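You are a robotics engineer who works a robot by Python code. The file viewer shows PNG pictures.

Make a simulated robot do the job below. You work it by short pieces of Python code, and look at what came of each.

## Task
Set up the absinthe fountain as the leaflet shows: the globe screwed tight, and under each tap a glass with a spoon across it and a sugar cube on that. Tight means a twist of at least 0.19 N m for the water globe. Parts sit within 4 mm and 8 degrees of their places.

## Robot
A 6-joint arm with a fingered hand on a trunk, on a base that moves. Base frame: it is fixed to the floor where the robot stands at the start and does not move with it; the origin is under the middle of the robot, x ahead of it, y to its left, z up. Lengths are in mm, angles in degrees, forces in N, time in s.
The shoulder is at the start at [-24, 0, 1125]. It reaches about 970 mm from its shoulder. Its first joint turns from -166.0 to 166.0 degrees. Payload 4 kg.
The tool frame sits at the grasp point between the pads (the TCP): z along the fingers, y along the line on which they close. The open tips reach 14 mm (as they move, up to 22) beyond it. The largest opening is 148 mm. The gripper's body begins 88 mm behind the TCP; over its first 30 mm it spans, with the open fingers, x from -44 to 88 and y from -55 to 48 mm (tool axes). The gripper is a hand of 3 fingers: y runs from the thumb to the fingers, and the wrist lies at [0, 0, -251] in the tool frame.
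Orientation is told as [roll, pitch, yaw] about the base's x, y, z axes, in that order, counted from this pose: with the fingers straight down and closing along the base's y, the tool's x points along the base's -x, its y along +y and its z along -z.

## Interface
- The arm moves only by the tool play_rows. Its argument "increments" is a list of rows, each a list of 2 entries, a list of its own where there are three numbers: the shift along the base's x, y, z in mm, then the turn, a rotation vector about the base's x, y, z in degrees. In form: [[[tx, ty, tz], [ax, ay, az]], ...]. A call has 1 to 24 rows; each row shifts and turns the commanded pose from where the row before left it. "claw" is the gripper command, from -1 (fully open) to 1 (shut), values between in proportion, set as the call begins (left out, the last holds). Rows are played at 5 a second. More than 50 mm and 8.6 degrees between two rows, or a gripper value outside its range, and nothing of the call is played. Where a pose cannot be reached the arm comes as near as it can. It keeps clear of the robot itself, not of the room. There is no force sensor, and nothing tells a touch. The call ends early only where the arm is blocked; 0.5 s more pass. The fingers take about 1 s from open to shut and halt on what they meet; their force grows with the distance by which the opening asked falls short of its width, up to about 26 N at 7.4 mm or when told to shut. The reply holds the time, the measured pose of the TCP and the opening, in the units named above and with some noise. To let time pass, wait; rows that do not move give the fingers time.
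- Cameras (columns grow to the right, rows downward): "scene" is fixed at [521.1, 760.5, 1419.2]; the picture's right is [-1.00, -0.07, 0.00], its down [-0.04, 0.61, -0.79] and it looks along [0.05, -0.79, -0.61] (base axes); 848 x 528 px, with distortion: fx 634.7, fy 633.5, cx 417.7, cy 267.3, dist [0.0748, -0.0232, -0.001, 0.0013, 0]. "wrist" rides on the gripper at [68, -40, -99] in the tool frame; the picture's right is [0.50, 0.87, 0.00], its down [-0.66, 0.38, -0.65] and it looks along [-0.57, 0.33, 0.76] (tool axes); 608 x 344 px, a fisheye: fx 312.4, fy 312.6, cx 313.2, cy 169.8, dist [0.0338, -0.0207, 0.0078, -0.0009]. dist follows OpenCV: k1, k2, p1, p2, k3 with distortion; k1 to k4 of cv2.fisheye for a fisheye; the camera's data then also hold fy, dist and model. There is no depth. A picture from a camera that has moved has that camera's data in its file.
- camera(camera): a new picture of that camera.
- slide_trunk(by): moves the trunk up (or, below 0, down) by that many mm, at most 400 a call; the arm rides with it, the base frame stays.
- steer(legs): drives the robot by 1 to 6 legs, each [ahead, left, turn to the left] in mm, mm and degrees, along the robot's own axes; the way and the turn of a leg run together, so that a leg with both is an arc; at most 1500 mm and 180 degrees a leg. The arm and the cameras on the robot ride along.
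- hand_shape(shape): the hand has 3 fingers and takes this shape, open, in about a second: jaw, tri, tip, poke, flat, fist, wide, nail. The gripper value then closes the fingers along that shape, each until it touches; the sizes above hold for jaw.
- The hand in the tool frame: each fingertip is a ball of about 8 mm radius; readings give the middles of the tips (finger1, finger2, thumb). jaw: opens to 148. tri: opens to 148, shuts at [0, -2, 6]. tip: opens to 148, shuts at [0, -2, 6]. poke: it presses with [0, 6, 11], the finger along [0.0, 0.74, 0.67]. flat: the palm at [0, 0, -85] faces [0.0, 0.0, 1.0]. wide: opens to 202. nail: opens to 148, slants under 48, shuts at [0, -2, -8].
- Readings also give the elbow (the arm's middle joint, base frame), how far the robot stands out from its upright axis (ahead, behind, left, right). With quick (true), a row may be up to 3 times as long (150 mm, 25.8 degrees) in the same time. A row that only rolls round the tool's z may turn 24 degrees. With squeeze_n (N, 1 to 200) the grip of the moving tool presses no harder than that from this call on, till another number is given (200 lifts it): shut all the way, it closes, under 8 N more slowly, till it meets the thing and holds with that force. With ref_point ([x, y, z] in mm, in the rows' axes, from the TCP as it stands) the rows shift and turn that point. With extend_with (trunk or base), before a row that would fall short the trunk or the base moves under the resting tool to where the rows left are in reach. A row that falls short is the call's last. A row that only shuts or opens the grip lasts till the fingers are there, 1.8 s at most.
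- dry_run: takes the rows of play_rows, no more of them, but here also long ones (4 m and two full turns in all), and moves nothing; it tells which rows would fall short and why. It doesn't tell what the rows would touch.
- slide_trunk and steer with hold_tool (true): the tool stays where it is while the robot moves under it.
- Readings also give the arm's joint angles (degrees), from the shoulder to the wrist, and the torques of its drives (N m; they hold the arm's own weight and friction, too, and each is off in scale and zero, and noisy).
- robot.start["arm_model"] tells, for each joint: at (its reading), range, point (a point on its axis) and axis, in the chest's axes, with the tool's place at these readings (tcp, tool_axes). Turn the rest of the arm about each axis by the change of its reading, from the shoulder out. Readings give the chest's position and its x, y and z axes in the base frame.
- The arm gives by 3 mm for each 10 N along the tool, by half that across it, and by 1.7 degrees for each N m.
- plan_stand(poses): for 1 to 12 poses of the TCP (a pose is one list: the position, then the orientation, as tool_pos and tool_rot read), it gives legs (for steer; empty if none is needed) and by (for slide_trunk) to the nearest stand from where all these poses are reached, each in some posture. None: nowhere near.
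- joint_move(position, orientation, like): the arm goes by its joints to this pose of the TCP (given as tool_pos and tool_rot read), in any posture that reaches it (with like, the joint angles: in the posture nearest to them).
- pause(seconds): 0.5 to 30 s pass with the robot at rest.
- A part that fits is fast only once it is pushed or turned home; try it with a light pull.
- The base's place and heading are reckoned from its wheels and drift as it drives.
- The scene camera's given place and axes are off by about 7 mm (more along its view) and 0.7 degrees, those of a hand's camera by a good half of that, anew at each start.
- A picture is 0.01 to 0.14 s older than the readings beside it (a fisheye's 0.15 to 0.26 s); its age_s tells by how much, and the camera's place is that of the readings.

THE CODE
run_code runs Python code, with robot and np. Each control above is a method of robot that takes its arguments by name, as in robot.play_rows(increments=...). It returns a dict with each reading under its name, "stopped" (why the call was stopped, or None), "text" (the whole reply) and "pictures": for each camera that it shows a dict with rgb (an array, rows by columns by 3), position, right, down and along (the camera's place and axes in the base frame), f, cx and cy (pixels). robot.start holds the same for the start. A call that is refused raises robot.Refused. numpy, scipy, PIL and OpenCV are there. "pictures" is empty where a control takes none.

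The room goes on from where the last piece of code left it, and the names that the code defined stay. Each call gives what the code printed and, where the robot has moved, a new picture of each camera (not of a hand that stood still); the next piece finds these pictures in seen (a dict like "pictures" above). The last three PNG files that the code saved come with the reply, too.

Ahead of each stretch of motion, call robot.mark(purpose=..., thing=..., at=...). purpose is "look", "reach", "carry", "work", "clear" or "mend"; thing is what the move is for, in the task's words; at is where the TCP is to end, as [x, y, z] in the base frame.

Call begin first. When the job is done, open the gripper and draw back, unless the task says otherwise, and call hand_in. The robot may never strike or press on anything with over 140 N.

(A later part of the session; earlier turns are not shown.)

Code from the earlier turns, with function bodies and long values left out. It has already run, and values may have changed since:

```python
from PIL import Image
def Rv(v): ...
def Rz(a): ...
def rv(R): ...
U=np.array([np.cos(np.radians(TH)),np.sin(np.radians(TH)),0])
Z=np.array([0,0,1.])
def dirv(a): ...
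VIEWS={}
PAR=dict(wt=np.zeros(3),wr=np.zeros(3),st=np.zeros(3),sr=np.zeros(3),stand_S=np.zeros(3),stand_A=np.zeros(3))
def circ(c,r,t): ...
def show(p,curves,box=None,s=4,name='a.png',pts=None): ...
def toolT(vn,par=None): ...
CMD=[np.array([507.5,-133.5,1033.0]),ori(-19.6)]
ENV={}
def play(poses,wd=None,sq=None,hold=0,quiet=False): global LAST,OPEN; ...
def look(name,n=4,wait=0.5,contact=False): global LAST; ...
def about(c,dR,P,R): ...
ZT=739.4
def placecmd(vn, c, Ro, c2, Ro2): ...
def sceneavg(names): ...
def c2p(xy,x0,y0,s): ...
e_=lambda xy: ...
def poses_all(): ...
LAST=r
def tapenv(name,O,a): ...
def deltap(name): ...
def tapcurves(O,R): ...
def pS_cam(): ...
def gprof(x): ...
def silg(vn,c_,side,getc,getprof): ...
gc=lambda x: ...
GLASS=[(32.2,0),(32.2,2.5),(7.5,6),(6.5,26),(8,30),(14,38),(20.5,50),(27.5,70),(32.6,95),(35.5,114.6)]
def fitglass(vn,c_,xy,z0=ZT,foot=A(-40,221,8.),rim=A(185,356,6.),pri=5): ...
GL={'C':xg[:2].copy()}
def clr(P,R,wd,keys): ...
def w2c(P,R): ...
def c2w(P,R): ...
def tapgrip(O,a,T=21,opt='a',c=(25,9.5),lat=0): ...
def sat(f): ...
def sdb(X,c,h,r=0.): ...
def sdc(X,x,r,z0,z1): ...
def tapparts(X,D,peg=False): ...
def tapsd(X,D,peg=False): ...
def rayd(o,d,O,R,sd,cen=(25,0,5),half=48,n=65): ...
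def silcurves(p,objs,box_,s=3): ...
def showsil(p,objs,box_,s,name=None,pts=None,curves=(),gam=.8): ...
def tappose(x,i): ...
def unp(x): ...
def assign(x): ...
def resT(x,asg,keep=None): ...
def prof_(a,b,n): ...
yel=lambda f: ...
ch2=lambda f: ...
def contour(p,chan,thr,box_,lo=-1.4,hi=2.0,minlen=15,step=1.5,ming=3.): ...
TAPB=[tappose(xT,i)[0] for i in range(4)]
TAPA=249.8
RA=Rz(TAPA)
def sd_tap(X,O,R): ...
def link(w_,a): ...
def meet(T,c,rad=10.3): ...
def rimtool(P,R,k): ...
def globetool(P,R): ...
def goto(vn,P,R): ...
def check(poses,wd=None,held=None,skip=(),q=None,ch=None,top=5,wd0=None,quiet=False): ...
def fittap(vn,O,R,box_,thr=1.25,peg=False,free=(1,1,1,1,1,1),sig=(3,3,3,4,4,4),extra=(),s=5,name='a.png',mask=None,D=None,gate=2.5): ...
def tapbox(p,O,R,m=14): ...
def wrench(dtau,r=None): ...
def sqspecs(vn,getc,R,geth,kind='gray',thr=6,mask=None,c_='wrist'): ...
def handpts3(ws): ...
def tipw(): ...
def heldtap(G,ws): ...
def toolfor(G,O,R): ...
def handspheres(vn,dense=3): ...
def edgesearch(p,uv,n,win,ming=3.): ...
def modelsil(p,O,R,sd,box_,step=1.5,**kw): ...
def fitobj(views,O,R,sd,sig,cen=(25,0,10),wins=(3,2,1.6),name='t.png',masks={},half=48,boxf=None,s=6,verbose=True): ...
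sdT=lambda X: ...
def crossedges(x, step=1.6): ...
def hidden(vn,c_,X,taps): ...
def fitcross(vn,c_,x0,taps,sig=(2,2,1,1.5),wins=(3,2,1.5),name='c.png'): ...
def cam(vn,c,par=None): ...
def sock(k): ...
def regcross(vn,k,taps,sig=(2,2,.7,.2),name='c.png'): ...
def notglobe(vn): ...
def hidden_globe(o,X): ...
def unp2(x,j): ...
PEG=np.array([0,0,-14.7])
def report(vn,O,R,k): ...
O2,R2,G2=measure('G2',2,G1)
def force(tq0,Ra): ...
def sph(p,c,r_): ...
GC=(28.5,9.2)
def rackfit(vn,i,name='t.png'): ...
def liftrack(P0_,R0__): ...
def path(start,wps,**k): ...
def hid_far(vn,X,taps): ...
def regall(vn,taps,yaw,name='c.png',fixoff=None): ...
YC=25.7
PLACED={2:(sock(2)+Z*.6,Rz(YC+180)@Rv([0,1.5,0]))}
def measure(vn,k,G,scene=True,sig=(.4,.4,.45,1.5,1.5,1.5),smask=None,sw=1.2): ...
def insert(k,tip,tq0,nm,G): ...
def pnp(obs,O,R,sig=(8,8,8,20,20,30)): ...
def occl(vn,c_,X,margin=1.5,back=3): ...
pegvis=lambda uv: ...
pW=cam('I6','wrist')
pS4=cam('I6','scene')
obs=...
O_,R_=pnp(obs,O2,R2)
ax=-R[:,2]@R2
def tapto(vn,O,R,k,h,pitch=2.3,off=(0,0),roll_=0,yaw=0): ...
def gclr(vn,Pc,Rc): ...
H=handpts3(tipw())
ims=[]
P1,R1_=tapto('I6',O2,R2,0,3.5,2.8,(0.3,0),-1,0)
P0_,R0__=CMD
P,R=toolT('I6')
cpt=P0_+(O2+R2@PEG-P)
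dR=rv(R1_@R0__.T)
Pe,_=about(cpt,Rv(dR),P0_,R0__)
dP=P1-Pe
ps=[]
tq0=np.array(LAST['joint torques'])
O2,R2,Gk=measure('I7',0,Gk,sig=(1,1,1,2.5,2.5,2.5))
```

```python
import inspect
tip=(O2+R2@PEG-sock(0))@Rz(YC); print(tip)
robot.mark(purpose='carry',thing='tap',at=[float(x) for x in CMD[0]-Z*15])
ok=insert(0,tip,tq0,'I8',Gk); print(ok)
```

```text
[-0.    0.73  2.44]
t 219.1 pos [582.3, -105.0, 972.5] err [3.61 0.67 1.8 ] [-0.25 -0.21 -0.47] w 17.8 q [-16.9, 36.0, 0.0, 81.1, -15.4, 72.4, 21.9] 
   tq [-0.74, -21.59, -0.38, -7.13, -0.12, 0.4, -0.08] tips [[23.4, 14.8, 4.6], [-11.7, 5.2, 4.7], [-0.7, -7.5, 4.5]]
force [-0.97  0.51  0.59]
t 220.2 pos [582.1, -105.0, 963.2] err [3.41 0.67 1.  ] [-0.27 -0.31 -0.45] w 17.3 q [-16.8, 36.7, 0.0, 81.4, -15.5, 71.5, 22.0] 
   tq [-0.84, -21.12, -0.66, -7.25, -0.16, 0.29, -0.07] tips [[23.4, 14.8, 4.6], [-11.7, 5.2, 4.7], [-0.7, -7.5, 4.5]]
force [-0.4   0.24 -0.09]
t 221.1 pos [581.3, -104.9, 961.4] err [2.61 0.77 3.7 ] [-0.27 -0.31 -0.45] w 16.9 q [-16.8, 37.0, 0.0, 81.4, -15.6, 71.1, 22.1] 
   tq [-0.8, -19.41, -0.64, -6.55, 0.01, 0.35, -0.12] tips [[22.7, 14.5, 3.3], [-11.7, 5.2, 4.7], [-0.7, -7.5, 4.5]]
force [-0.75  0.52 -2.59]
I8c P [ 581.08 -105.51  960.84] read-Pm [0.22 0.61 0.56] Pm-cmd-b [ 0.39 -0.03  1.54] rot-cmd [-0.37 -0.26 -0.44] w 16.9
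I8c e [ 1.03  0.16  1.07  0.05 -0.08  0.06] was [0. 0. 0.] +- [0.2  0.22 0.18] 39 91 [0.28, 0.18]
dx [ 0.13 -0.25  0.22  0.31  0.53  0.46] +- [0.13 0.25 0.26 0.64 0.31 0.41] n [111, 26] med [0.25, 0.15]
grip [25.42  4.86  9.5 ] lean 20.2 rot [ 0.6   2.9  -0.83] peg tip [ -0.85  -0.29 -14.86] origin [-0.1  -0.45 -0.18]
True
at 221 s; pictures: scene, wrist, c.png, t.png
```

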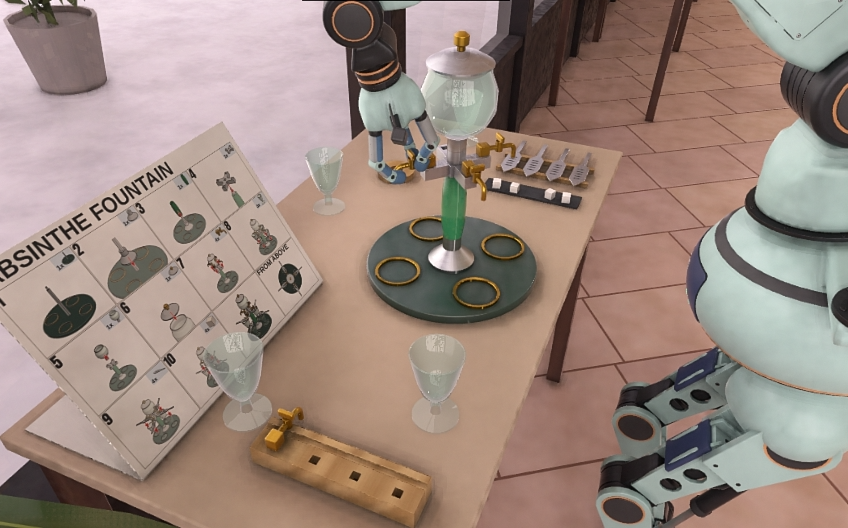

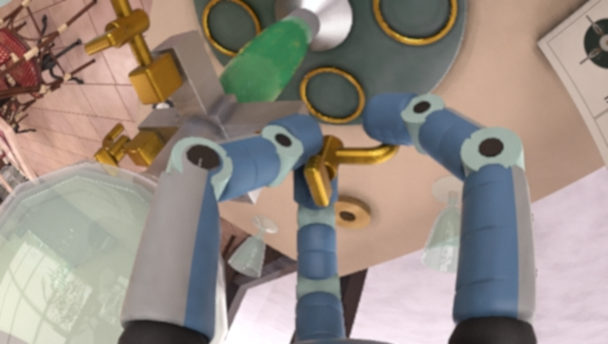

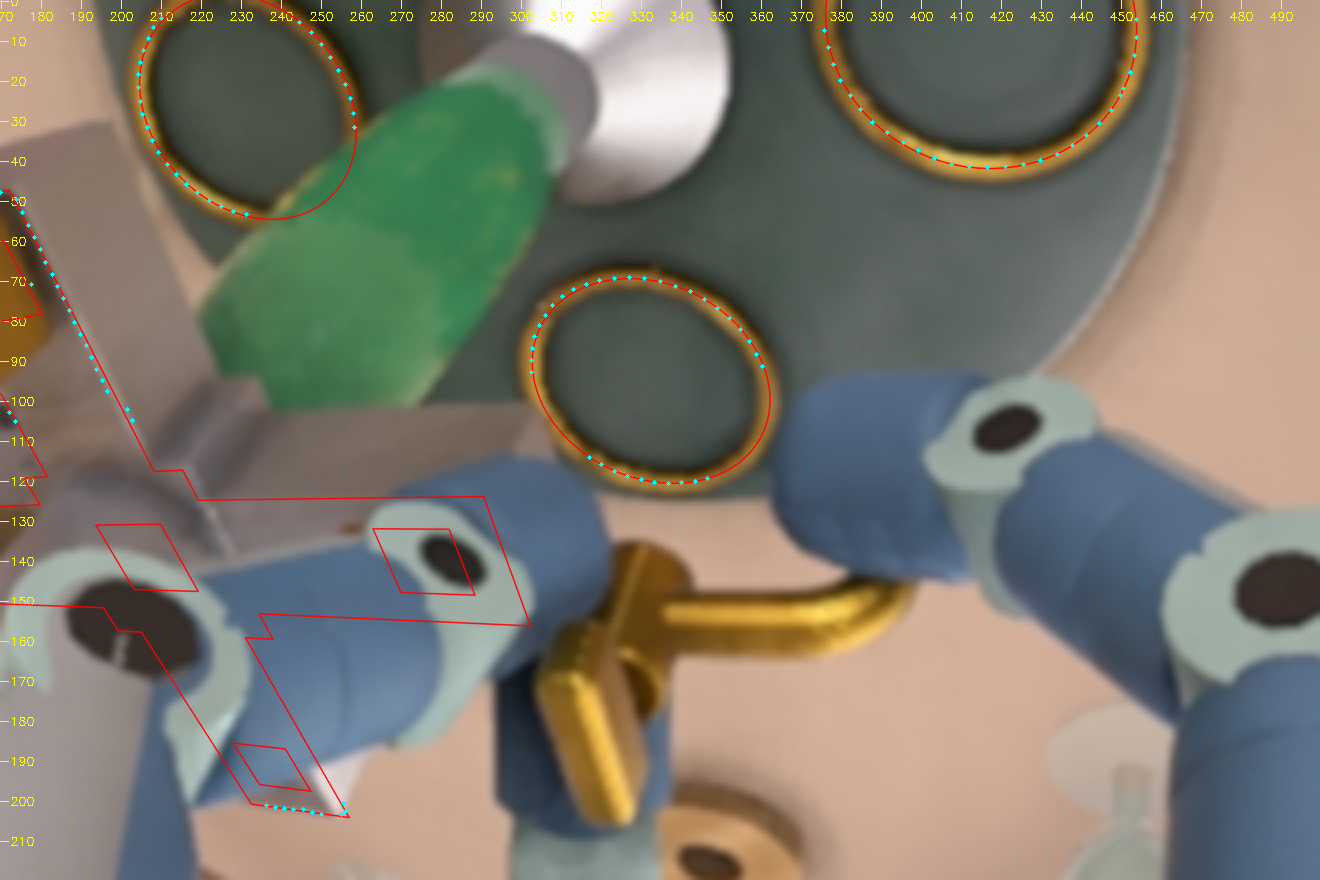

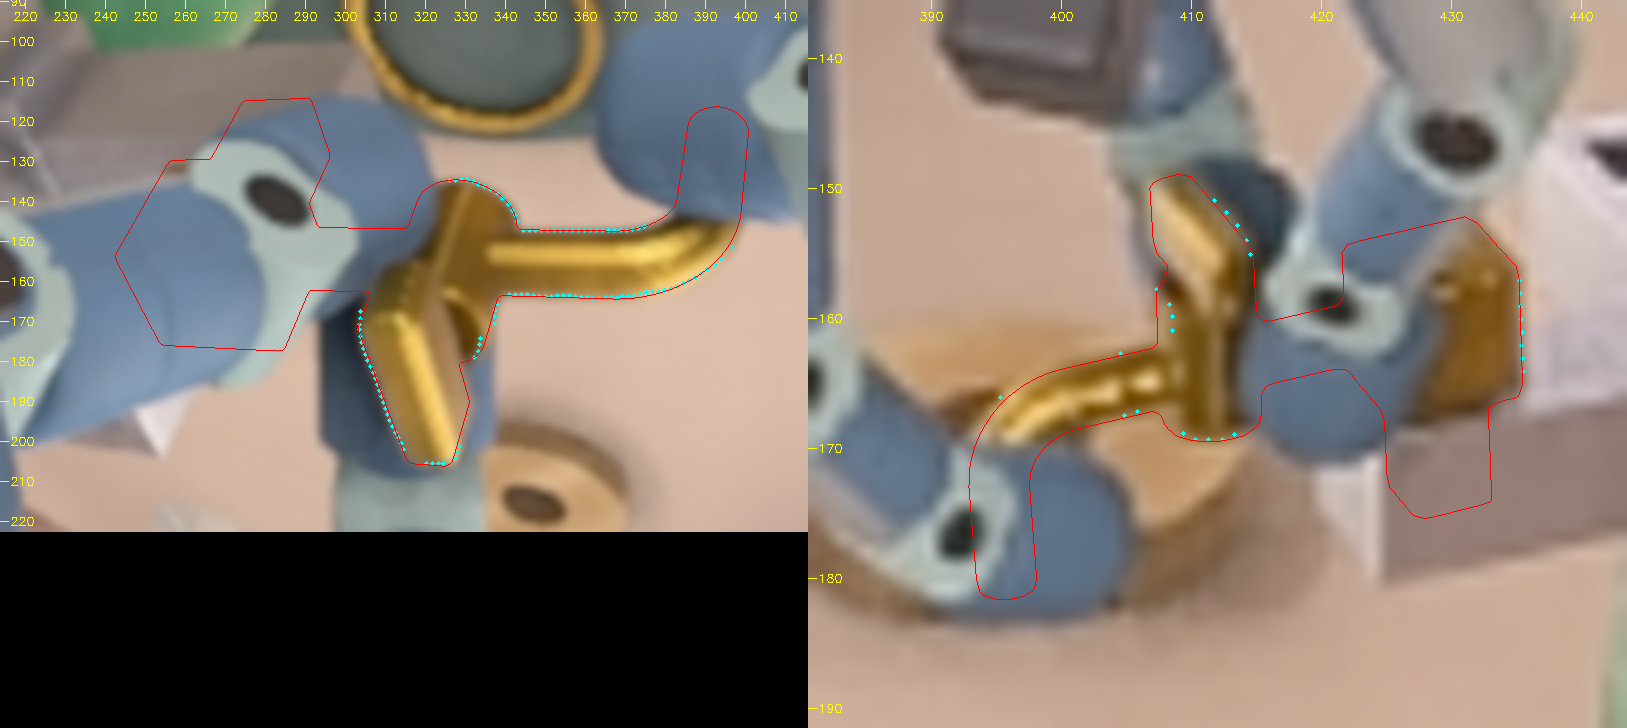

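```python
PLACED[0]=(sock(0)+Z*.5,Rz(YC)@Rv([0,1.8,0])); ENV['t0']=(sd_tap,*PLACED[0])
print(ENV.keys())
P,R=toolT('I8c'); oa=dirv(YC)
print('tips',((np.array(LAST['fingertips'])@R.T+P-sock(0))@Rz(YC)).round(1))
print('R in tap frame',(Rz(YC).T@R).round(2))
keys=[k for k in ENV if k in('t0','t1','t2','globe','cross','lid')]
for w,up,out in [(30,0,0),(40,0,0),(50,0,0),(60,0,0),(68,0,0),(50,2,0),(60,2.5,.3),(68,3,1),(68,16,11),(68,40,50),(58,3,1),(58,10,5),(58,16,11),(58,28,28),(58,40,50)]:
    print(w,up,out,clr(P+Z*up+oa*out,R,w,keys))
```

```text
dict_keys(['table', 'base', 'rod', 'glassA', 'glassB', 'glassC', 'glassD', 'stand', 'leaflet', 'bell', 'col', 'crossA', 'crossB', 'globe', 'lid', 'rack', 'T0', 'ridge', 't2', 't1', 't0'])
tips [[51.2 10.4  1.3]
 [22.4 -8.  11.5]
 [20.7  8.7 11.2]]
R in tap frame [[ 0.64  0.69 -0.34]
 [ 0.72 -0.69 -0.06]
 [-0.28 -0.2  -0.94]]
30 0 0 {'globe': (5.3, 50), 'lid': (26.0, 51), 't2': (81.0, 35), 't1': (37.7, 34), 't0': (-1.6, 10)}
40 0 0 {'globe': (5.1, 27), 'lid': (26.0, 51), 't2': (78.2, 35), 't1': (33.6, 35), 't0': (-1.4, 11)}
50 0 0 {'globe': (5.0, 27), 'lid': (26.0, 51), 't2': (75.6, 35), 't1': (29.4, 35), 't0': (0.1, 11)}
60 0 0 {'globe': (4.9, 27), 'lid': (26.0, 51), 't2': (73.3, 35), 't1': (25.3, 35), 't0': (2.9, 11)}
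68 0 0 {'globe': (4.9, 27), 'lid': (26.0, 51), 't2': (71.5, 35), 't1': (22.2, 35), 't0': (5.7, 11)}
50 2 0 {'globe': (4.4, 27), 'lid': (24.7, 50), 't2': (75.7, 35), 't1': (29.4, 35), 't0': (0.1, 11)}
60 2.5 0.3 {'globe': (4.5, 27), 'lid': (24.5, 50), 't2': (73.6, 35), 't1': (25.7, 35), 't0': (3.0, 11)}
68 3 1 {'globe': (4.8, 27), 'lid': (24.6, 50), 't2': (72.6, 35), 't1': (23.4, 35), 't0': (6.2, 11)}
68 16 11 {'globe': (8.2, 27), 'lid': (25.2, 50), 't2': (83.3, 35), 't1': (36.0, 35), 't0': (14.4, 11)}
68 40 50 {'globe': (35.4, 30), 'lid': (60.9, 27), 't2': (125.7, 35), 't1': (81.2, 35), 't0': (29.7, 35)}
58 3 1 {'globe': (4.8, 27), 'lid': (24.6, 50), 't2': (74.8, 35), 't1': (27.2, 35), 't0': (2.7, 11)}
58 10 5 {'globe': (5.6, 27), 'lid': (22.9, 50), 't2': (79.0, 35), 't1': (32.0, 35), 't0': (5.2, 11)}
58 16 11 {'globe': (8.3, 27), 'lid': (25.2, 50), 't2': (85.5, 35), 't1': (39.3, 35), 't0': (10.7, 11)}
58 28 28 {'globe': (19.0, 28), 'lid': (39.0, 50), 't2': (104.1, 35), 't1': (59.2, 35), 't0': (15.5, 35)}
58 40 50 {'globe': (36.5, 30), 'lid': (61.1, 50), 't2': (128.0, 35), 't1': (84.1, 35), 't0': (28.4, 35)}
at 221 s; pictures: none, as the robot has not moved
```

```python
P0_,R0__=CMD; la=dirv(YC+90)
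for lat in (5,7,9,11):
  for T in (17,19,21):
    Pg,Rg=tapgrip(TAPB[0],TAPA,T,'a',GC,lat)
    print(lat,T,clr(Pg,Rg,64,['glassD','rack','ridge','T0','leaflet','glassC']),clr(Pg+Z*30,Rg,64,['glassD','T0']))
Pg,Rg=tapgrip(TAPB[0],TAPA,19,'a',GC,9)
rel=[(P0_+Z*u+oa*d+la*l,R0__) for u,d,l in [(1.5,0,.5),(2.5,.3,1),(3,1,1),(16,11,.5)]]
pa=w2c(Pg+Z*30,Rg)
wps=[(P0_+Z*40+oa*50,R0__),(pa[0]+Z*110-U*30,pa[1]),pa]
ps=rel+path(rel[-1],wps)
qs,e,res=check(ps,66,top=8); print(qs[::3].round(0))
```

```text
5 17 {'glassD': (-0.6, 14), 'rack': (3.0, 11), 'ridge': (8.3, 11), 'T0': (0.1, 35), 'leaflet': (94.1, 23), 'glassC': (23.2, 66)} {'glassD': (0.4, 16), 'T0': (12.3, 35)}
5 19 {'glassD': (-1.9, 14), 'rack': (3.8, 11), 'ridge': (8.7, 11), 'T0': (-0.3, 35), 'leaflet': (94.4, 23), 'glassC': (20.3, 66)} {'glassD': (-0.5, 16), 'T0': (10.9, 35)}
5 21 {'glassD': (-3.3, 15), 'rack': (4.5, 11), 'ridge': (9.0, 11), 'T0': (-0.8, 35), 'leaflet': (94.7, 23), 'glassC': (17.6, 66)} {'glassD': (-1.3, 17), 'T0': (9.6, 35)}
7 17 {'glassD': (0.4, 15), 'rack': (1.8, 11), 'ridge': (8.0, 11), 'T0': (0.1, 35), 'leaflet': (94.8, 23), 'glassC': (19.1, 66)} {'glassD': (1.4, 17), 'T0': (12.3, 35)}
7 19 {'glassD': (-1.0, 15), 'rack': (2.6, 11), 'ridge': (8.3, 11), 'T0': (-0.3, 35), 'leaflet': (95.1, 23), 'glassC': (16.3, 66)} {'glassD': (0.3, 17), 'T0': (10.9, 35)}
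7 21 {'glassD': (-2.5, 15), 'rack': (3.3, 11), 'ridge': (8.7, 11), 'T0': (-0.8, 35), 'leaflet': (95.4, 23), 'glassC': (13.6, 66)} {'glassD': (-0.8, 17), 'T0': (9.6, 35)}
9 17 {'glassD': (1.3, 15), 'rack': (0.6, 11), 'ridge': (7.8, 11), 'T0': (0.1, 35), 'leaflet': (95.5, 23), 'glassC': (15.2, 66)} {'glassD': (2.0, 17), 'T0': (12.3, 35)}
9 19 {'glassD': (-0.1, 15), 'rack': (1.4, 11), 'ridge': (8.1, 11), 'T0': (-0.3, 35), 'leaflet': (95.8, 23), 'glassC': (12.4, 66)} {'glassD': (0.9, 17), 'T0': (10.9, 35)}
9 21 {'glassD': (-1.5, 15), 'rack': (2.1, 11), 'ridge': (8.4, 11), 'T0': (-0.8, 35), 'leaflet': (96.1, 23), 'glassC': (9.8, 66)} {'glassD': (-0.1, 17), 'T0': (9.6, 35)}
11 17 {'glassD': (2.4, 15), 'rack': (-0.6, 11), 'ridge': (7.6, 11), 'T0': (0.1, 35), 'leaflet': (96.3, 23), 'glassC': (11.7, 66)} {'glassD': (2.8, 17), 'T0': (12.3, 35)}
11 19 {'glassD': (1.0, 15), 'rack': (0.2, 11), 'ridge': (7.9, 11), 'T0': (-0.3, 35), 'leaflet': (96.6, 23), 'glassC': (9.0, 66)} {'glassD': (1.8, 17), 'T0': (10.9, 35)}
11 21 {'glassD': (-0.4, 15), 'rack': (1.0, 11), 'ridge': (8.3, 11), 'T0': (-0.8, 35), 'leaflet': (96.9, 23), 'glassC': (6.5, 66)} {'glassD': (0.8, 17), 'T0': (9.6, 35)}
n 22 ikerr 0.0 qend [-38.  57.   0.  72.  10.  27. -58.] maxdq [2. 5. 0. 5. 5. 5. 9.] min|J6| 27.0
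  clear [('t0', (-2.9, 0, 23)), ('glassD', (0.8, 21, 17)), ('crossA', (2.7, 0, 35)), ('globe', (3.9, 0, 50)), ('T0', (11.3, 21, 35)), ('t1', (23.7, 2, 35)), ('crossB', (25.2, 2, 35)), ('lid', (25.4, 0, 51))]
[[-17.  37.   0.  81. -16.  71.  22.]
 [-17.  37.   0.  81. -15.  71.  22.]
 [-20.  41.   0.  68. -14.  80.  19.]
 [-27.  37.   0.  76. -14.  66.   8.]
 [-33.  36.   0.  81. -12.  53.  -5.]
 [-37.  38.   0.  83.  -8.  42. -22.]
 [-40.  42.   0.  81.   3.  33. -47.]
 [-39.  55.   0.  73.   9.  27. -57.]]
at 221 s; pictures: none, as the robot has not moved
```

```python
print('G2 lean',np.degrees(np.arccos(-(G2[1].T)[2,2])))
for T,lat in [(16,7),(17,8),(18,8),(19,9)]:
    Pg,Rg=tapgrip(TAPB[0],TAPA,T,'a',GC,lat); G=(Rg.T@(TAPB[0]-Pg),Rg.T@RA)
    Ps,Rs_=toolfor(G,sock(3),Rz(YC+270)@Rv([0,2,0]))
    print(T,lat,clr(Pg,Rg,64,['glassD','rack','T0']),'| seat',clr(Ps,Rs_,20,['globe','lid','crossA','crossB','t0','t2']),clr(Ps+Z*20,Rs_,20,['globe','lid']),clr(Ps+Z*3,Rs_,66,['globe','t0','t2']))
Ps,Rs_=toolfor(G2,sock(3),Rz(YC+270)@Rv([0,2,0])); print(clr(Ps,Rs_,20,['globe','lid']),clr(Ps+Z*20,Rs_,20,['globe','lid']),clr(Ps+Z*3,Rs_,66,['globe','t0','t2']))
```

```text
G2 lean 16.433942368257
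16 7 {'glassD': (1.2, 15), 'rack': (1.4, 11), 'T0': (0.4, 35)} | seat {'globe': (4.0, 42), 'lid': (24.7, 43), 'crossA': (43.8, 7), 'crossB': (3.4, 11), 't0': (45.1, 19), 't2': (41.1, 7)} {'globe': (8.8, 15), 'lid': (12.6, 42)} {'globe': (5.1, 42), 't0': (36.9, 23), 't2': (33.5, 7)}
17 8 {'glassD': (0.9, 15), 'rack': (1.2, 11), 'T0': (0.1, 35)} | seat {'globe': (5.9, 42), 'lid': (27.3, 43), 'crossA': (43.8, 7), 'crossB': (3.3, 11), 't0': (45.8, 19), 't2': (41.1, 7)} {'globe': (9.1, 15), 'lid': (14.7, 42)} {'globe': (7.0, 42), 't0': (37.4, 23), 't2': (33.4, 7)}
18 8 {'glassD': (0.1, 15), 'rack': (1.6, 11), 'T0': (-0.1, 35)} | seat {'globe': (7.6, 42), 'lid': (28.6, 42), 'crossA': (44.1, 7), 'crossB': (3.4, 11), 't0': (46.2, 19), 't2': (41.4, 7)} {'globe': (9.9, 15), 'lid': (16.4, 42)} {'globe': (8.8, 42), 't0': (37.7, 23), 't2': (33.6, 10)}
19 9 {'glassD': (-0.1, 15), 'rack': (1.4, 11), 'T0': (-0.3, 35)} | seat {'globe': (9.6, 42), 'lid': (30.3, 42), 'crossA': (44.0, 7), 'crossB': (3.3, 11), 't0': (47.0, 19), 't2': (41.4, 7)} {'globe': (10.3, 15), 'lid': (18.5, 42)} {'globe': (10.6, 42), 't0': (38.2, 23), 't2': (33.5, 10)}
{'globe': (4.3, 42), 'lid': (25.2, 43)} {'globe': (11.7, 42), 'lid': (13.2, 42)} {'globe': (5.5, 42), 't0': (35.5, 23), 't2': (36.1, 11)}
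at 221 s; pictures: none, as the robot has not moved
```

```python
Pg,Rg=tapgrip(TAPB[0],TAPA,17,'a',GC,8)
pa=w2c(Pg+Z*30-U*6,Rg)
wps=[(P0_+Z*40+oa*50,R0__),(pa[0]+Z*110-U*20,pa[1]),pa]
ps=rel+path(rel[-1],wps)
qs,e,res=check(ps,65,top=8)
robot.mark(purpose='clear',thing='tap',at=[float(x) for x in rel[-1][0]])
play(rel,wd=65,quiet=True)
robot.mark(purpose='reach',thing='tap',at=[float(x) for x in pa[0]])
play(ps[len(rel):])
look('J1',n=6)
O_,R_,c=rackfit('J1',0)
```

```text
n 22 ikerr 0.0 qend [-39.  57.   0.  71.   6.  30. -55.] maxdq [2. 5. 0. 5. 4. 4. 8.] min|J6| 30.0
  clear [('t0', (-2.9, 0, 23)), ('crossA', (2.7, 0, 35)), ('globe', (3.9, 0, 50)), ('glassD', (6.0, 21, 17)), ('T0', (13.2, 21, 35)), ('t1', (23.7, 2, 35)), ('crossB', (25.2, 2, 35)), ('lid', (25.4, 0, 51))]
t 226.5 pos [709.9, 248.2, 812.7] err [1.56 0.73 0.45] [ 0.16 -0.23 -0.23] w 66.0 q [-39.1, 57.0, 0.0, 71.0, 6.9, 28.9, -55.5] 
   tq [-2.38, -24.27, -0.42, -6.76, 0.11, -0.23, -0.09] tips [[34.7, 19.9, 5.5], [-36.8, 19.9, 5.6], [0.2, -41.0, 6.5]]
J1 P [709.67 247.68 813.4 ] read-Pm [ 0.31  0.61 -0.3 ] Pm-cmd-b [-0.95  0.01 -0.65] rot-cmd [ 0.26 -0.29 -0.21] w 66.0
dx [-1.18 -0.55 -1.12  0.18 -0.04  0.42] +- [0.15 0.17 0.21 0.23 0.15 0.14] n [214] med [0.2]
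centre in tap frame [29.91 -6.   39.89] tips [[9.2, -40.2, 41.7], [13.0, 30.6, 51.1], [68.9, -6.6, 27.1]]
at 227 s; pictures: scene, wrist, t.png
```

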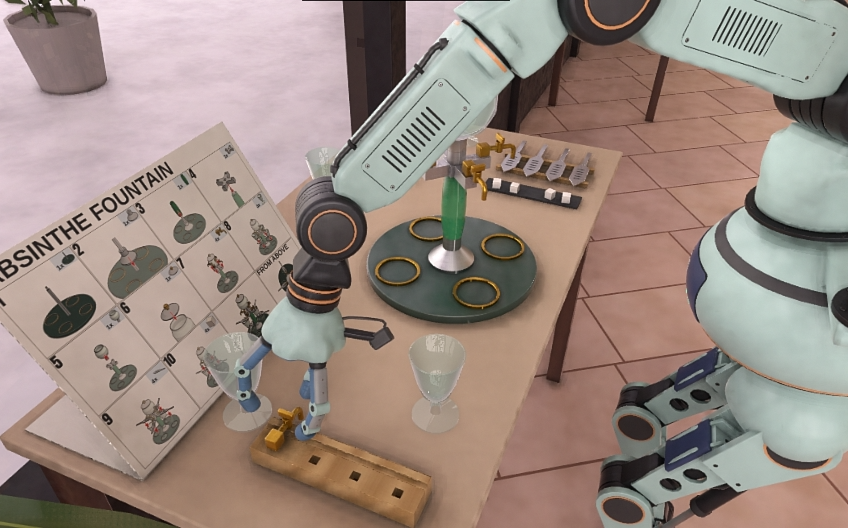

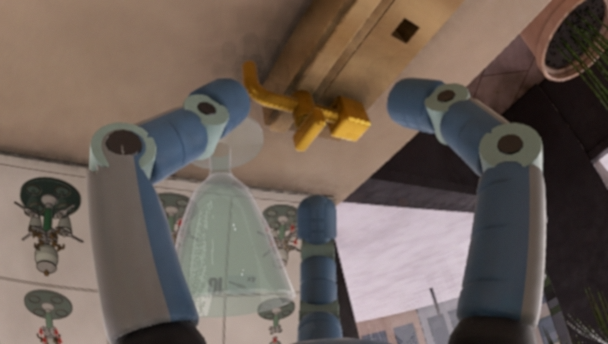

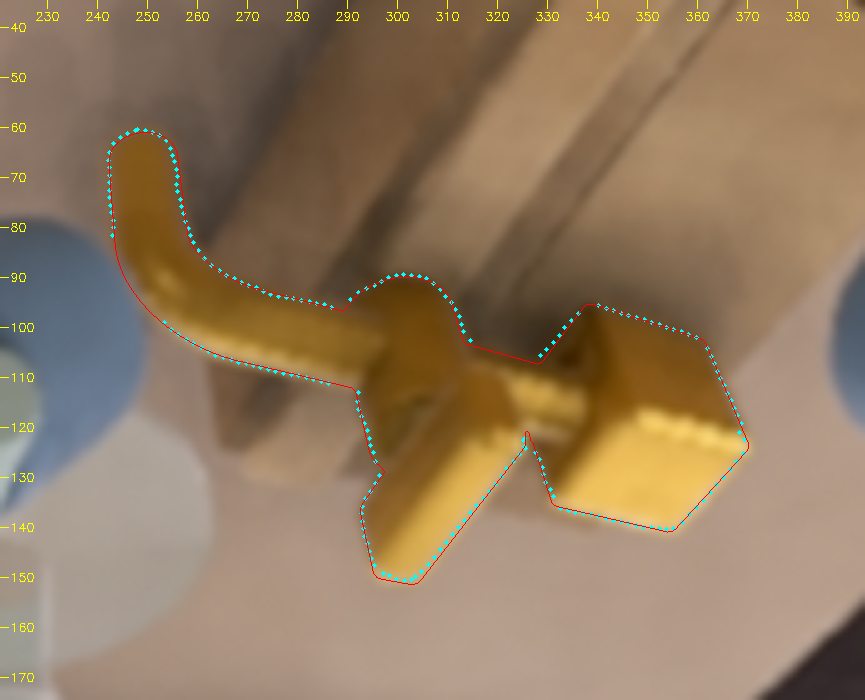

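```python
from scipy.interpolate import PchipInterpolator
def gcurves(p,O,R,prof=GLASS):
    pr_=np.array(prof,float)[2:]; f=PchipInterpolator(pr_[:,1],pr_[:,0]); q=(p['position']-O)@R; D=np.hypot(q[0],q[1]); a0=np.arctan2(q[1],q[0]); t=np.linspace(7,114.6,60); pr=f(t); sl=f(t,1); L=[]
    for side in (1,-1):
        cs=(pr+sl*(q[2]-t))/D; ok=np.abs(cs)<1; a=a0+side*np.arccos(np.clip(cs,-1,1)); L.append((np.c_[pr*np.cos(a),pr*np.sin(a),t]@R.T+O)[ok])
    tt=np.linspace(0,360,90)
    return [l for l in L if len(l)>1]+[circ(np.array([0,0,1.5]),32.1,tt)@R.T+O,circ(np.array([0,0,114.6]),35.4,tt)@R.T+O]
p=cam('J1','wrist'); gD=np.array([*GL['D'][:2],ZT])
show(p,gcurves(p,gD,np.eye(3)),(150,100,350,344),4,'a.png'); show(p,[],(150,100,350,344),4,'b.png')
```

```text
at 227 s; pictures: a.png, b.png
```

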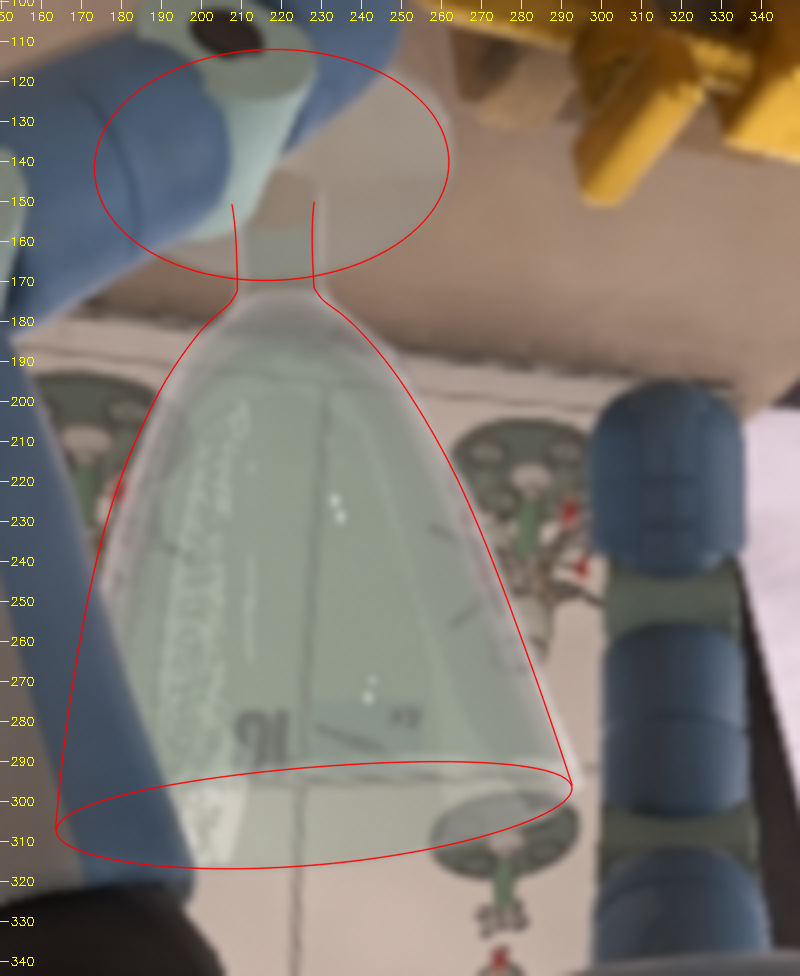

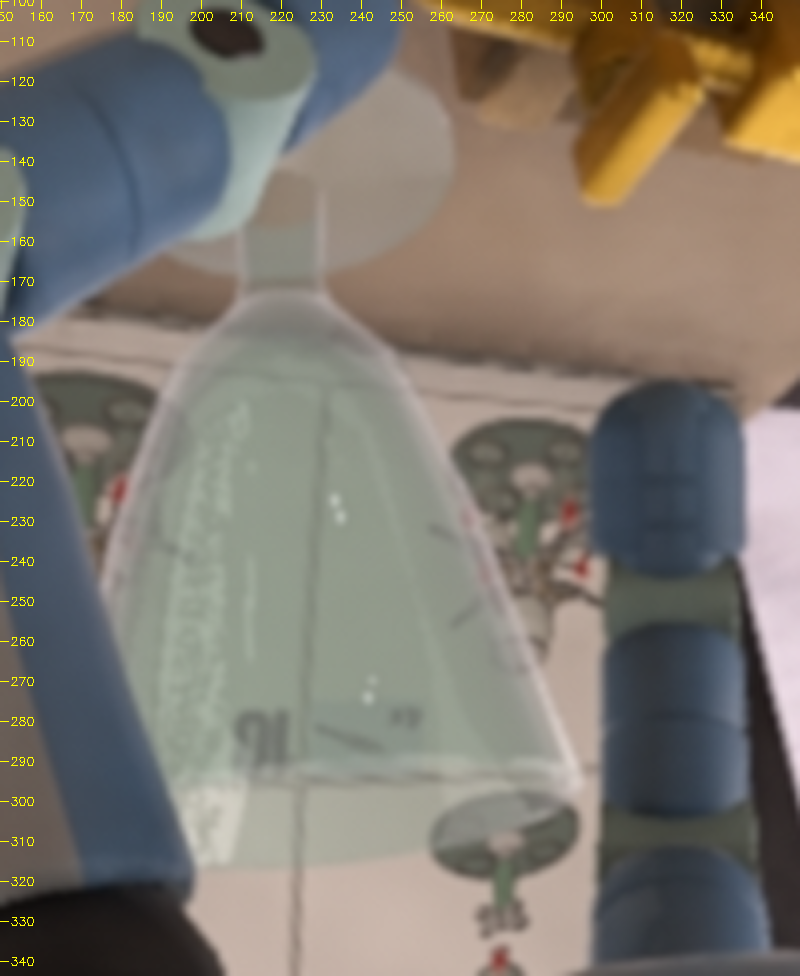

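```python
P,R=toolT('J1'); d=R_@(np.array([29,-.8,9.5])-c); pg=goto('J1',P+d,R)
P0_,R0__=CMD; dz=np.array([0,0,d[2]]); dh=pg[0]-P0_-dz
ps=[(P0_+dz*a+dh*b,R0__) for a,b in [(.25,.15),(.6,.6),(.88,.95),(1,1)]]
check(ps,65)
robot.mark(purpose='reach',thing='tap',at=[float(x) for x in pg[0]])
play(ps); look('J2',n=6,wait=0); O_,R_,c=rackfit('J2',0)
p=cam('J2','wrist'); show(p,gcurves(p,gD,np.eye(3)),(130,140,350,344),4,'a.png');
```

```text
n 4 ikerr 0.1 qend [-39.  61.   0.  68.   7.  29. -56.] maxdq [0. 1. 0. 1. 0. 0. 0.] min|J6| 29.0
  clear [('T0', (-0.2, 3, 35)), ('rack', (0.9, 3, 11)), ('glassD', (1.5, 1, 15)), ('ridge', (8.7, 3, 11)), ('table', (15.6, 3, 35))]
t 228.3 pos [715.3, 246.1, 783.3] err [ 1.68 -0.41  1.42] [ 0.35 -0.31 -0.11] w 66.0 q [-38.6, 60.8, 0.0, 68.4, 7.8, 27.9, -56.7] 
   tq [-2.14, -23.26, -0.18, -6.03, 0.16, -0.19, -0.14] tips [[34.4, 20.2, 6.6], [-36.8, 19.9, 5.6], [0.2, -41.0, 6.5]]
J2 P [714.6  245.75 783.75] read-Pm [ 1.14  0.76 -0.57] Pm-cmd-b [-1.46 -1.37  0.39] rot-cmd [ 0.35 -0.31 -0.15] w 66.0
dx [-0.5  -0.49 -1.28  0.34  0.02  0.5 ] +- [0.13 0.15 0.14 0.21 0.12 0.14] n [238] med [0.19]
centre in tap frame [29.34 -0.86 10.4 ] tips [[8.1, -34.6, 11.4], [12.4, 35.8, 21.5], [68.3, -1.5, -2.4]]
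at 228 s; pictures: scene, wrist, t.png, a.png
```

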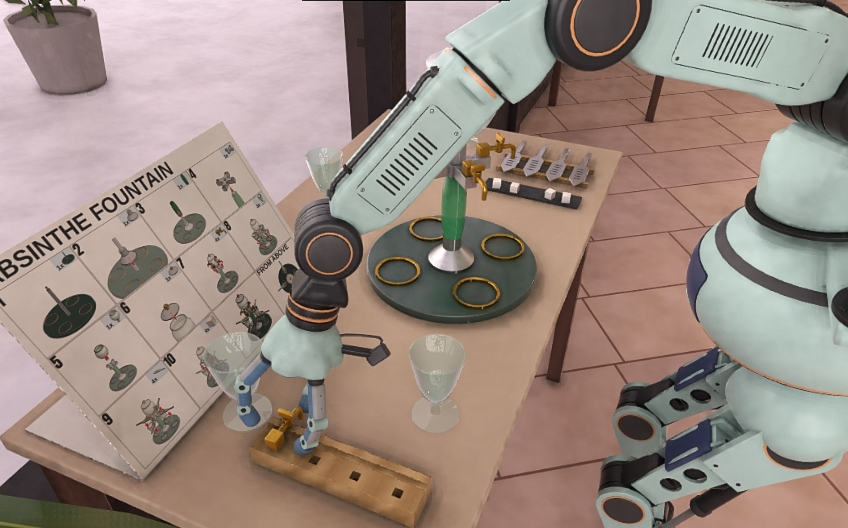

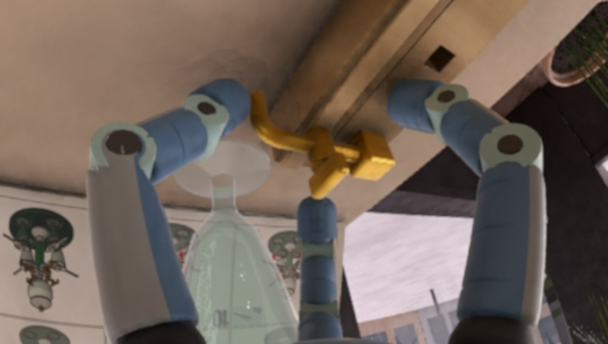

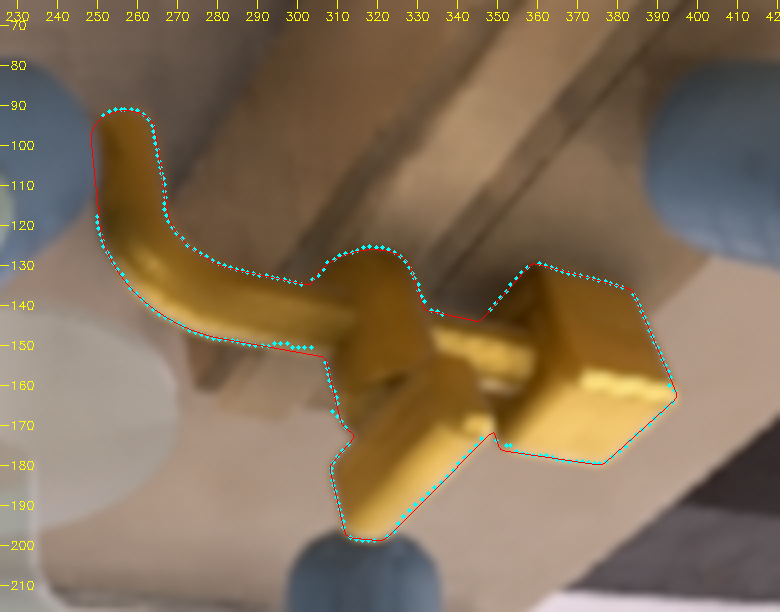

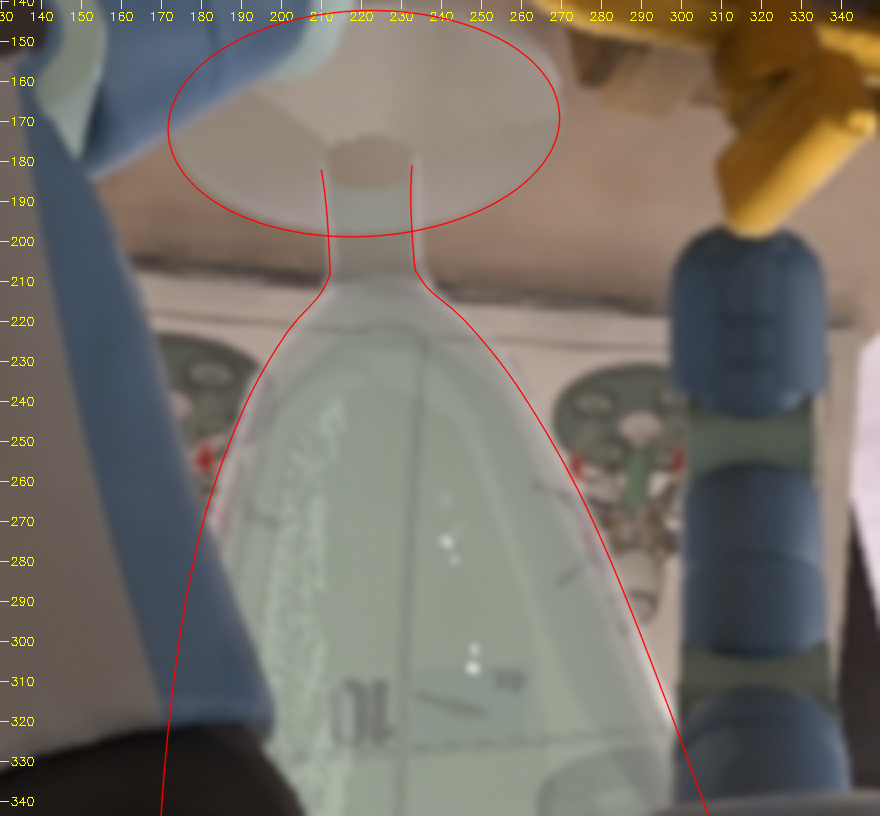

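```python
robot.mark(purpose='reach',thing='tap',at=[float(x) for x in CMD[0]])
tqf=np.array(LAST['joint torques']) if 'joint torques' in LAST else None
play([],wd=0,sq=18,hold=1)
look('J3',n=6,wait=0,contact=True); O_,R_,c=rackfit('J3',0); print(rv(RA.T@R_),(O_-TAPB[0])@RA)
```

```text
t 231.0 pos [715.6, 247.1, 782.6] err [1.98 0.59 0.72] [ 0.31 -0.4  -0.11] w 41.9 q [-38.6, 60.8, 0.0, 68.3, 7.7, 27.8, -56.7] 
   tq [-1.99, -22.45, -0.34, -5.79, -0.01, 0.64, 0.02] tips [[22.4, 14.1, 4.7], [-8.1, 6.1, 7.3], [0.1, -38.2, 5.6]]
J3 P [715.83 246.88 783.21] read-Pm [-0.23  0.22 -0.61] Pm-cmd-b [ 0.21  0.17 -0.27] rot-cmd [ 0.37 -0.37 -0.15] w 41.9
dx [-1.44 -1.78 -1.14  0.41  0.16 -0.36] +- [0.22 0.23 0.22 0.27 0.17 0.2 ] n [179] med [0.29]
centre in tap frame [28.8   1.25  9.71] tips [[14.9, -21.2, 12.2], [22.9, 9.4, 11.3], [65.4, 1.2, -1.3]]
[ 0.41  0.16 -0.36] [-1.47 -1.55 -1.07]
at 231 s; pictures: scene, wrist, t.png
```

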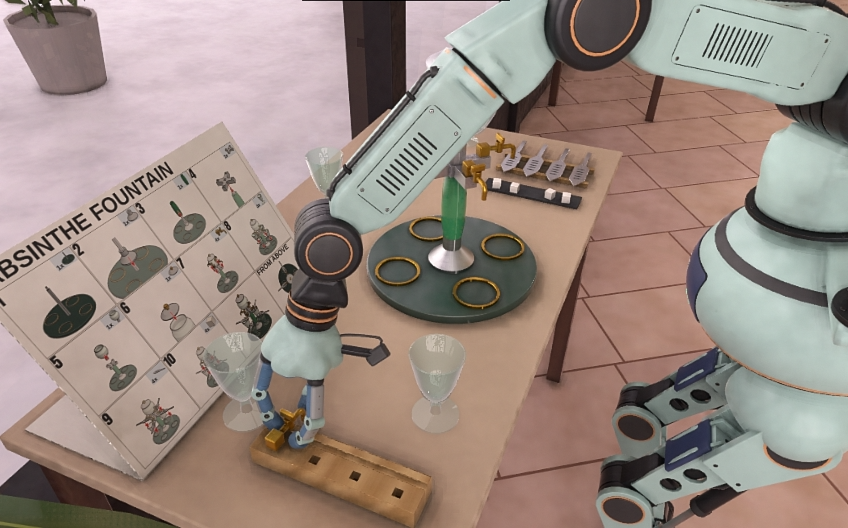

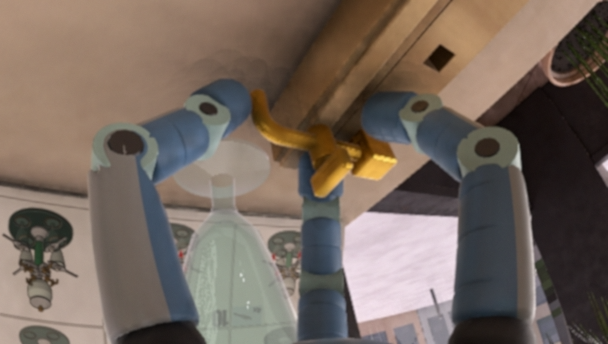

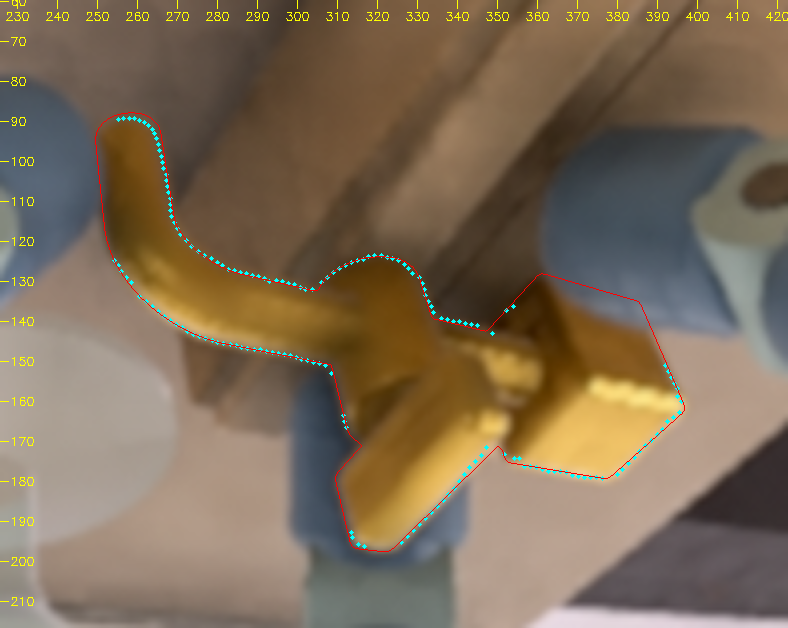

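```python
for k,v in VIEWS.items():
    if k[0] in 'GHIJ' and 'last' in v: print(k,v['last']['width'],v['last']['fingertips'])
print(LAST.keys()); print(LAST['text'])
print(ENV['rack'],ENV['ridge'])
r=robot.pause(seconds=.5) if False else None
p=cam('J3','scene'); show(p,[],(235,330,345,470),8,'a.png'); p=cam('J3','wrist'); show(p,[],(330,40,480,190),8,'b.png');
```

```text
G1 33.1 [[9.0, 6.8, 6.0], [-8.6, 6.0, 6.1], [-0.3, -36.5, 4.7]]
G2 33.1 [[9.0, 6.8, 6.0], [-9.0, 7.5, 5.8], [-0.3, -36.5, 4.7]]
G3 33.1 [[9.0, 6.8, 6.0], [-9.0, 7.5, 5.8], [-0.2, -36.3, 5.0]]
G4 33.2 [[9.0, 6.8, 6.0], [-9.0, 7.5, 5.8], [-0.2, -36.3, 5.0]]
G5 33.2 [[9.0, 6.8, 6.0], [-9.0, 7.5, 5.8], [-0.2, -36.3, 5.0]]
H1 64.5 [[35.2, 19.6, 6.0], [-35.2, 20.2, 6.3], [1.1, -41.2, 6.0]]
H2 64.6 [[35.2, 19.6, 6.0], [-35.2, 20.2, 6.3], [1.1, -41.2, 6.0]]
H3 34.3 [[9.3, 5.9, 4.9], [-9.5, 6.1, 6.1], [0.0, -38.5, 5.9]]
H4 33.7 [[8.4, 6.0, 5.3], [-8.9, 5.2, 6.0], [0.0, -38.5, 5.9]]
H5 33.7 [[8.4, 6.0, 5.3], [-8.9, 5.2, 6.0], [0.0, -38.5, 5.9]]
H6c 34.2 [[8.5, 7.0, 5.1], [-10.0, 6.2, 6.1], [0.7, -37.2, 4.5]]
I1 65.2 [[34.8, 20.9, 5.9], [-35.1, 21.1, 5.8], [0.1, -40.8, 6.5]]
I2 64.9 [[34.8, 20.9, 5.9], [-35.1, 21.1, 5.8], [0.1, -40.8, 6.5]]
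I3 18.8 [[34.9, 19.8, 5.1], [-11.0, 6.4, 7.5], [-0.6, -10.8, 7.1]]
I4 14.8 [[18.3, 12.0, 2.3], [-11.2, 8.3, 6.0], [-0.3, -4.9, 3.4]]
I5 18.1 [[25.2, 16.3, 5.8], [-12.0, 5.7, 5.4], [-0.2, -7.1, 3.7]]
I6 18.2 [[25.5, 15.8, 3.6], [-12.0, 5.7, 5.4], [0.5, -7.4, 4.2]]
I7 17.3 [[23.4, 14.8, 4.6], [-11.7, 5.2, 4.7], [-0.7, -7.5, 4.5]]
I8c 16.9 [[22.7, 14.5, 3.3], [-11.7, 5.2, 4.7], [-0.7, -7.5, 4.5]]
J1 66.0 [[34.7, 19.9, 5.5], [-36.8, 19.9, 5.6], [0.2, -41.0, 6.5]]
J2 66.0 [[34.4, 20.2, 6.6], [-36.8, 19.9, 5.6], [0.2, -41.0, 6.5]]
J3 41.9 [[22.4, 14.1, 4.7], [-8.1, 6.1, 7.3], [0.1, -38.2, 5.6]]
dict_keys(['stopped', 'text', 'clock', 'tool_pos', 'tool_rot', 'width', 'shape', 'fingertips', 'joint angles', 'joint torques', 'elbow', "joints allow a turn about the tool's z of", 'trunk travel left (down, up)', 'robot x, y, heading', 'stands out', 'chest position', 'chest axes', 'pictures'])
clock: 231.0
tool_pos: [715.6, 247.1, 782.6]
tool_rot: [17.6, -7.9, -22.8]
width: 41.9
shape: jaw
fingertips: [[22.4, 14.1, 4.7], [-8.1, 6.1, 7.3], [0.1, -38.2, 5.6]]
joint angles: [-38.6, 60.8, 0.0, 68.3, 7.7, 27.8, -56.7]
joint torques: [-1.99, -22.45, -0.34, -5.79, -0.01, 0.64, 0.02]
elbow: [405.9, 87.2, 1236.6]
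joints allow a turn about the tool's z of: [230.0, -110.0]
trunk travel left (down, up): [-275.0, 42.0]
robot x, y, heading: [83.2, -25.8, -19.9]
stands out: [545.0, 278.0, 505.0, 260.0]
chest position: [33.9, -10.4, 1129.3]
chest axes: [[0.9334, -0.3336, -0.1323], [0.3365, 0.9417, -0.0001], [0.1246, -0.0444, 0.9912]]
(<function sd_box at 0x7f897f3fc220>, array([645.32, 295.7 , 753.47]), array([[-0.35,  0.94,  0.  ],
       [-0.94, -0.35,  0.  ],
       [ 0.  ,  0.  ,  1.  ]]), array([ 24. , 110. ,  14.5])) (<function sd_box at 0x7f897f3fc220>, array([638.66, 277.59, 768.97]), array([[-0.35,  0.94,  0.  ],
       [-0.94, -0.35,  0.  ],
       [ 0.  ,  0.  ,  1.  ]]), array([  5.2, 110. ,   2. ]))
at 231 s; pictures: a.png, b.png
```

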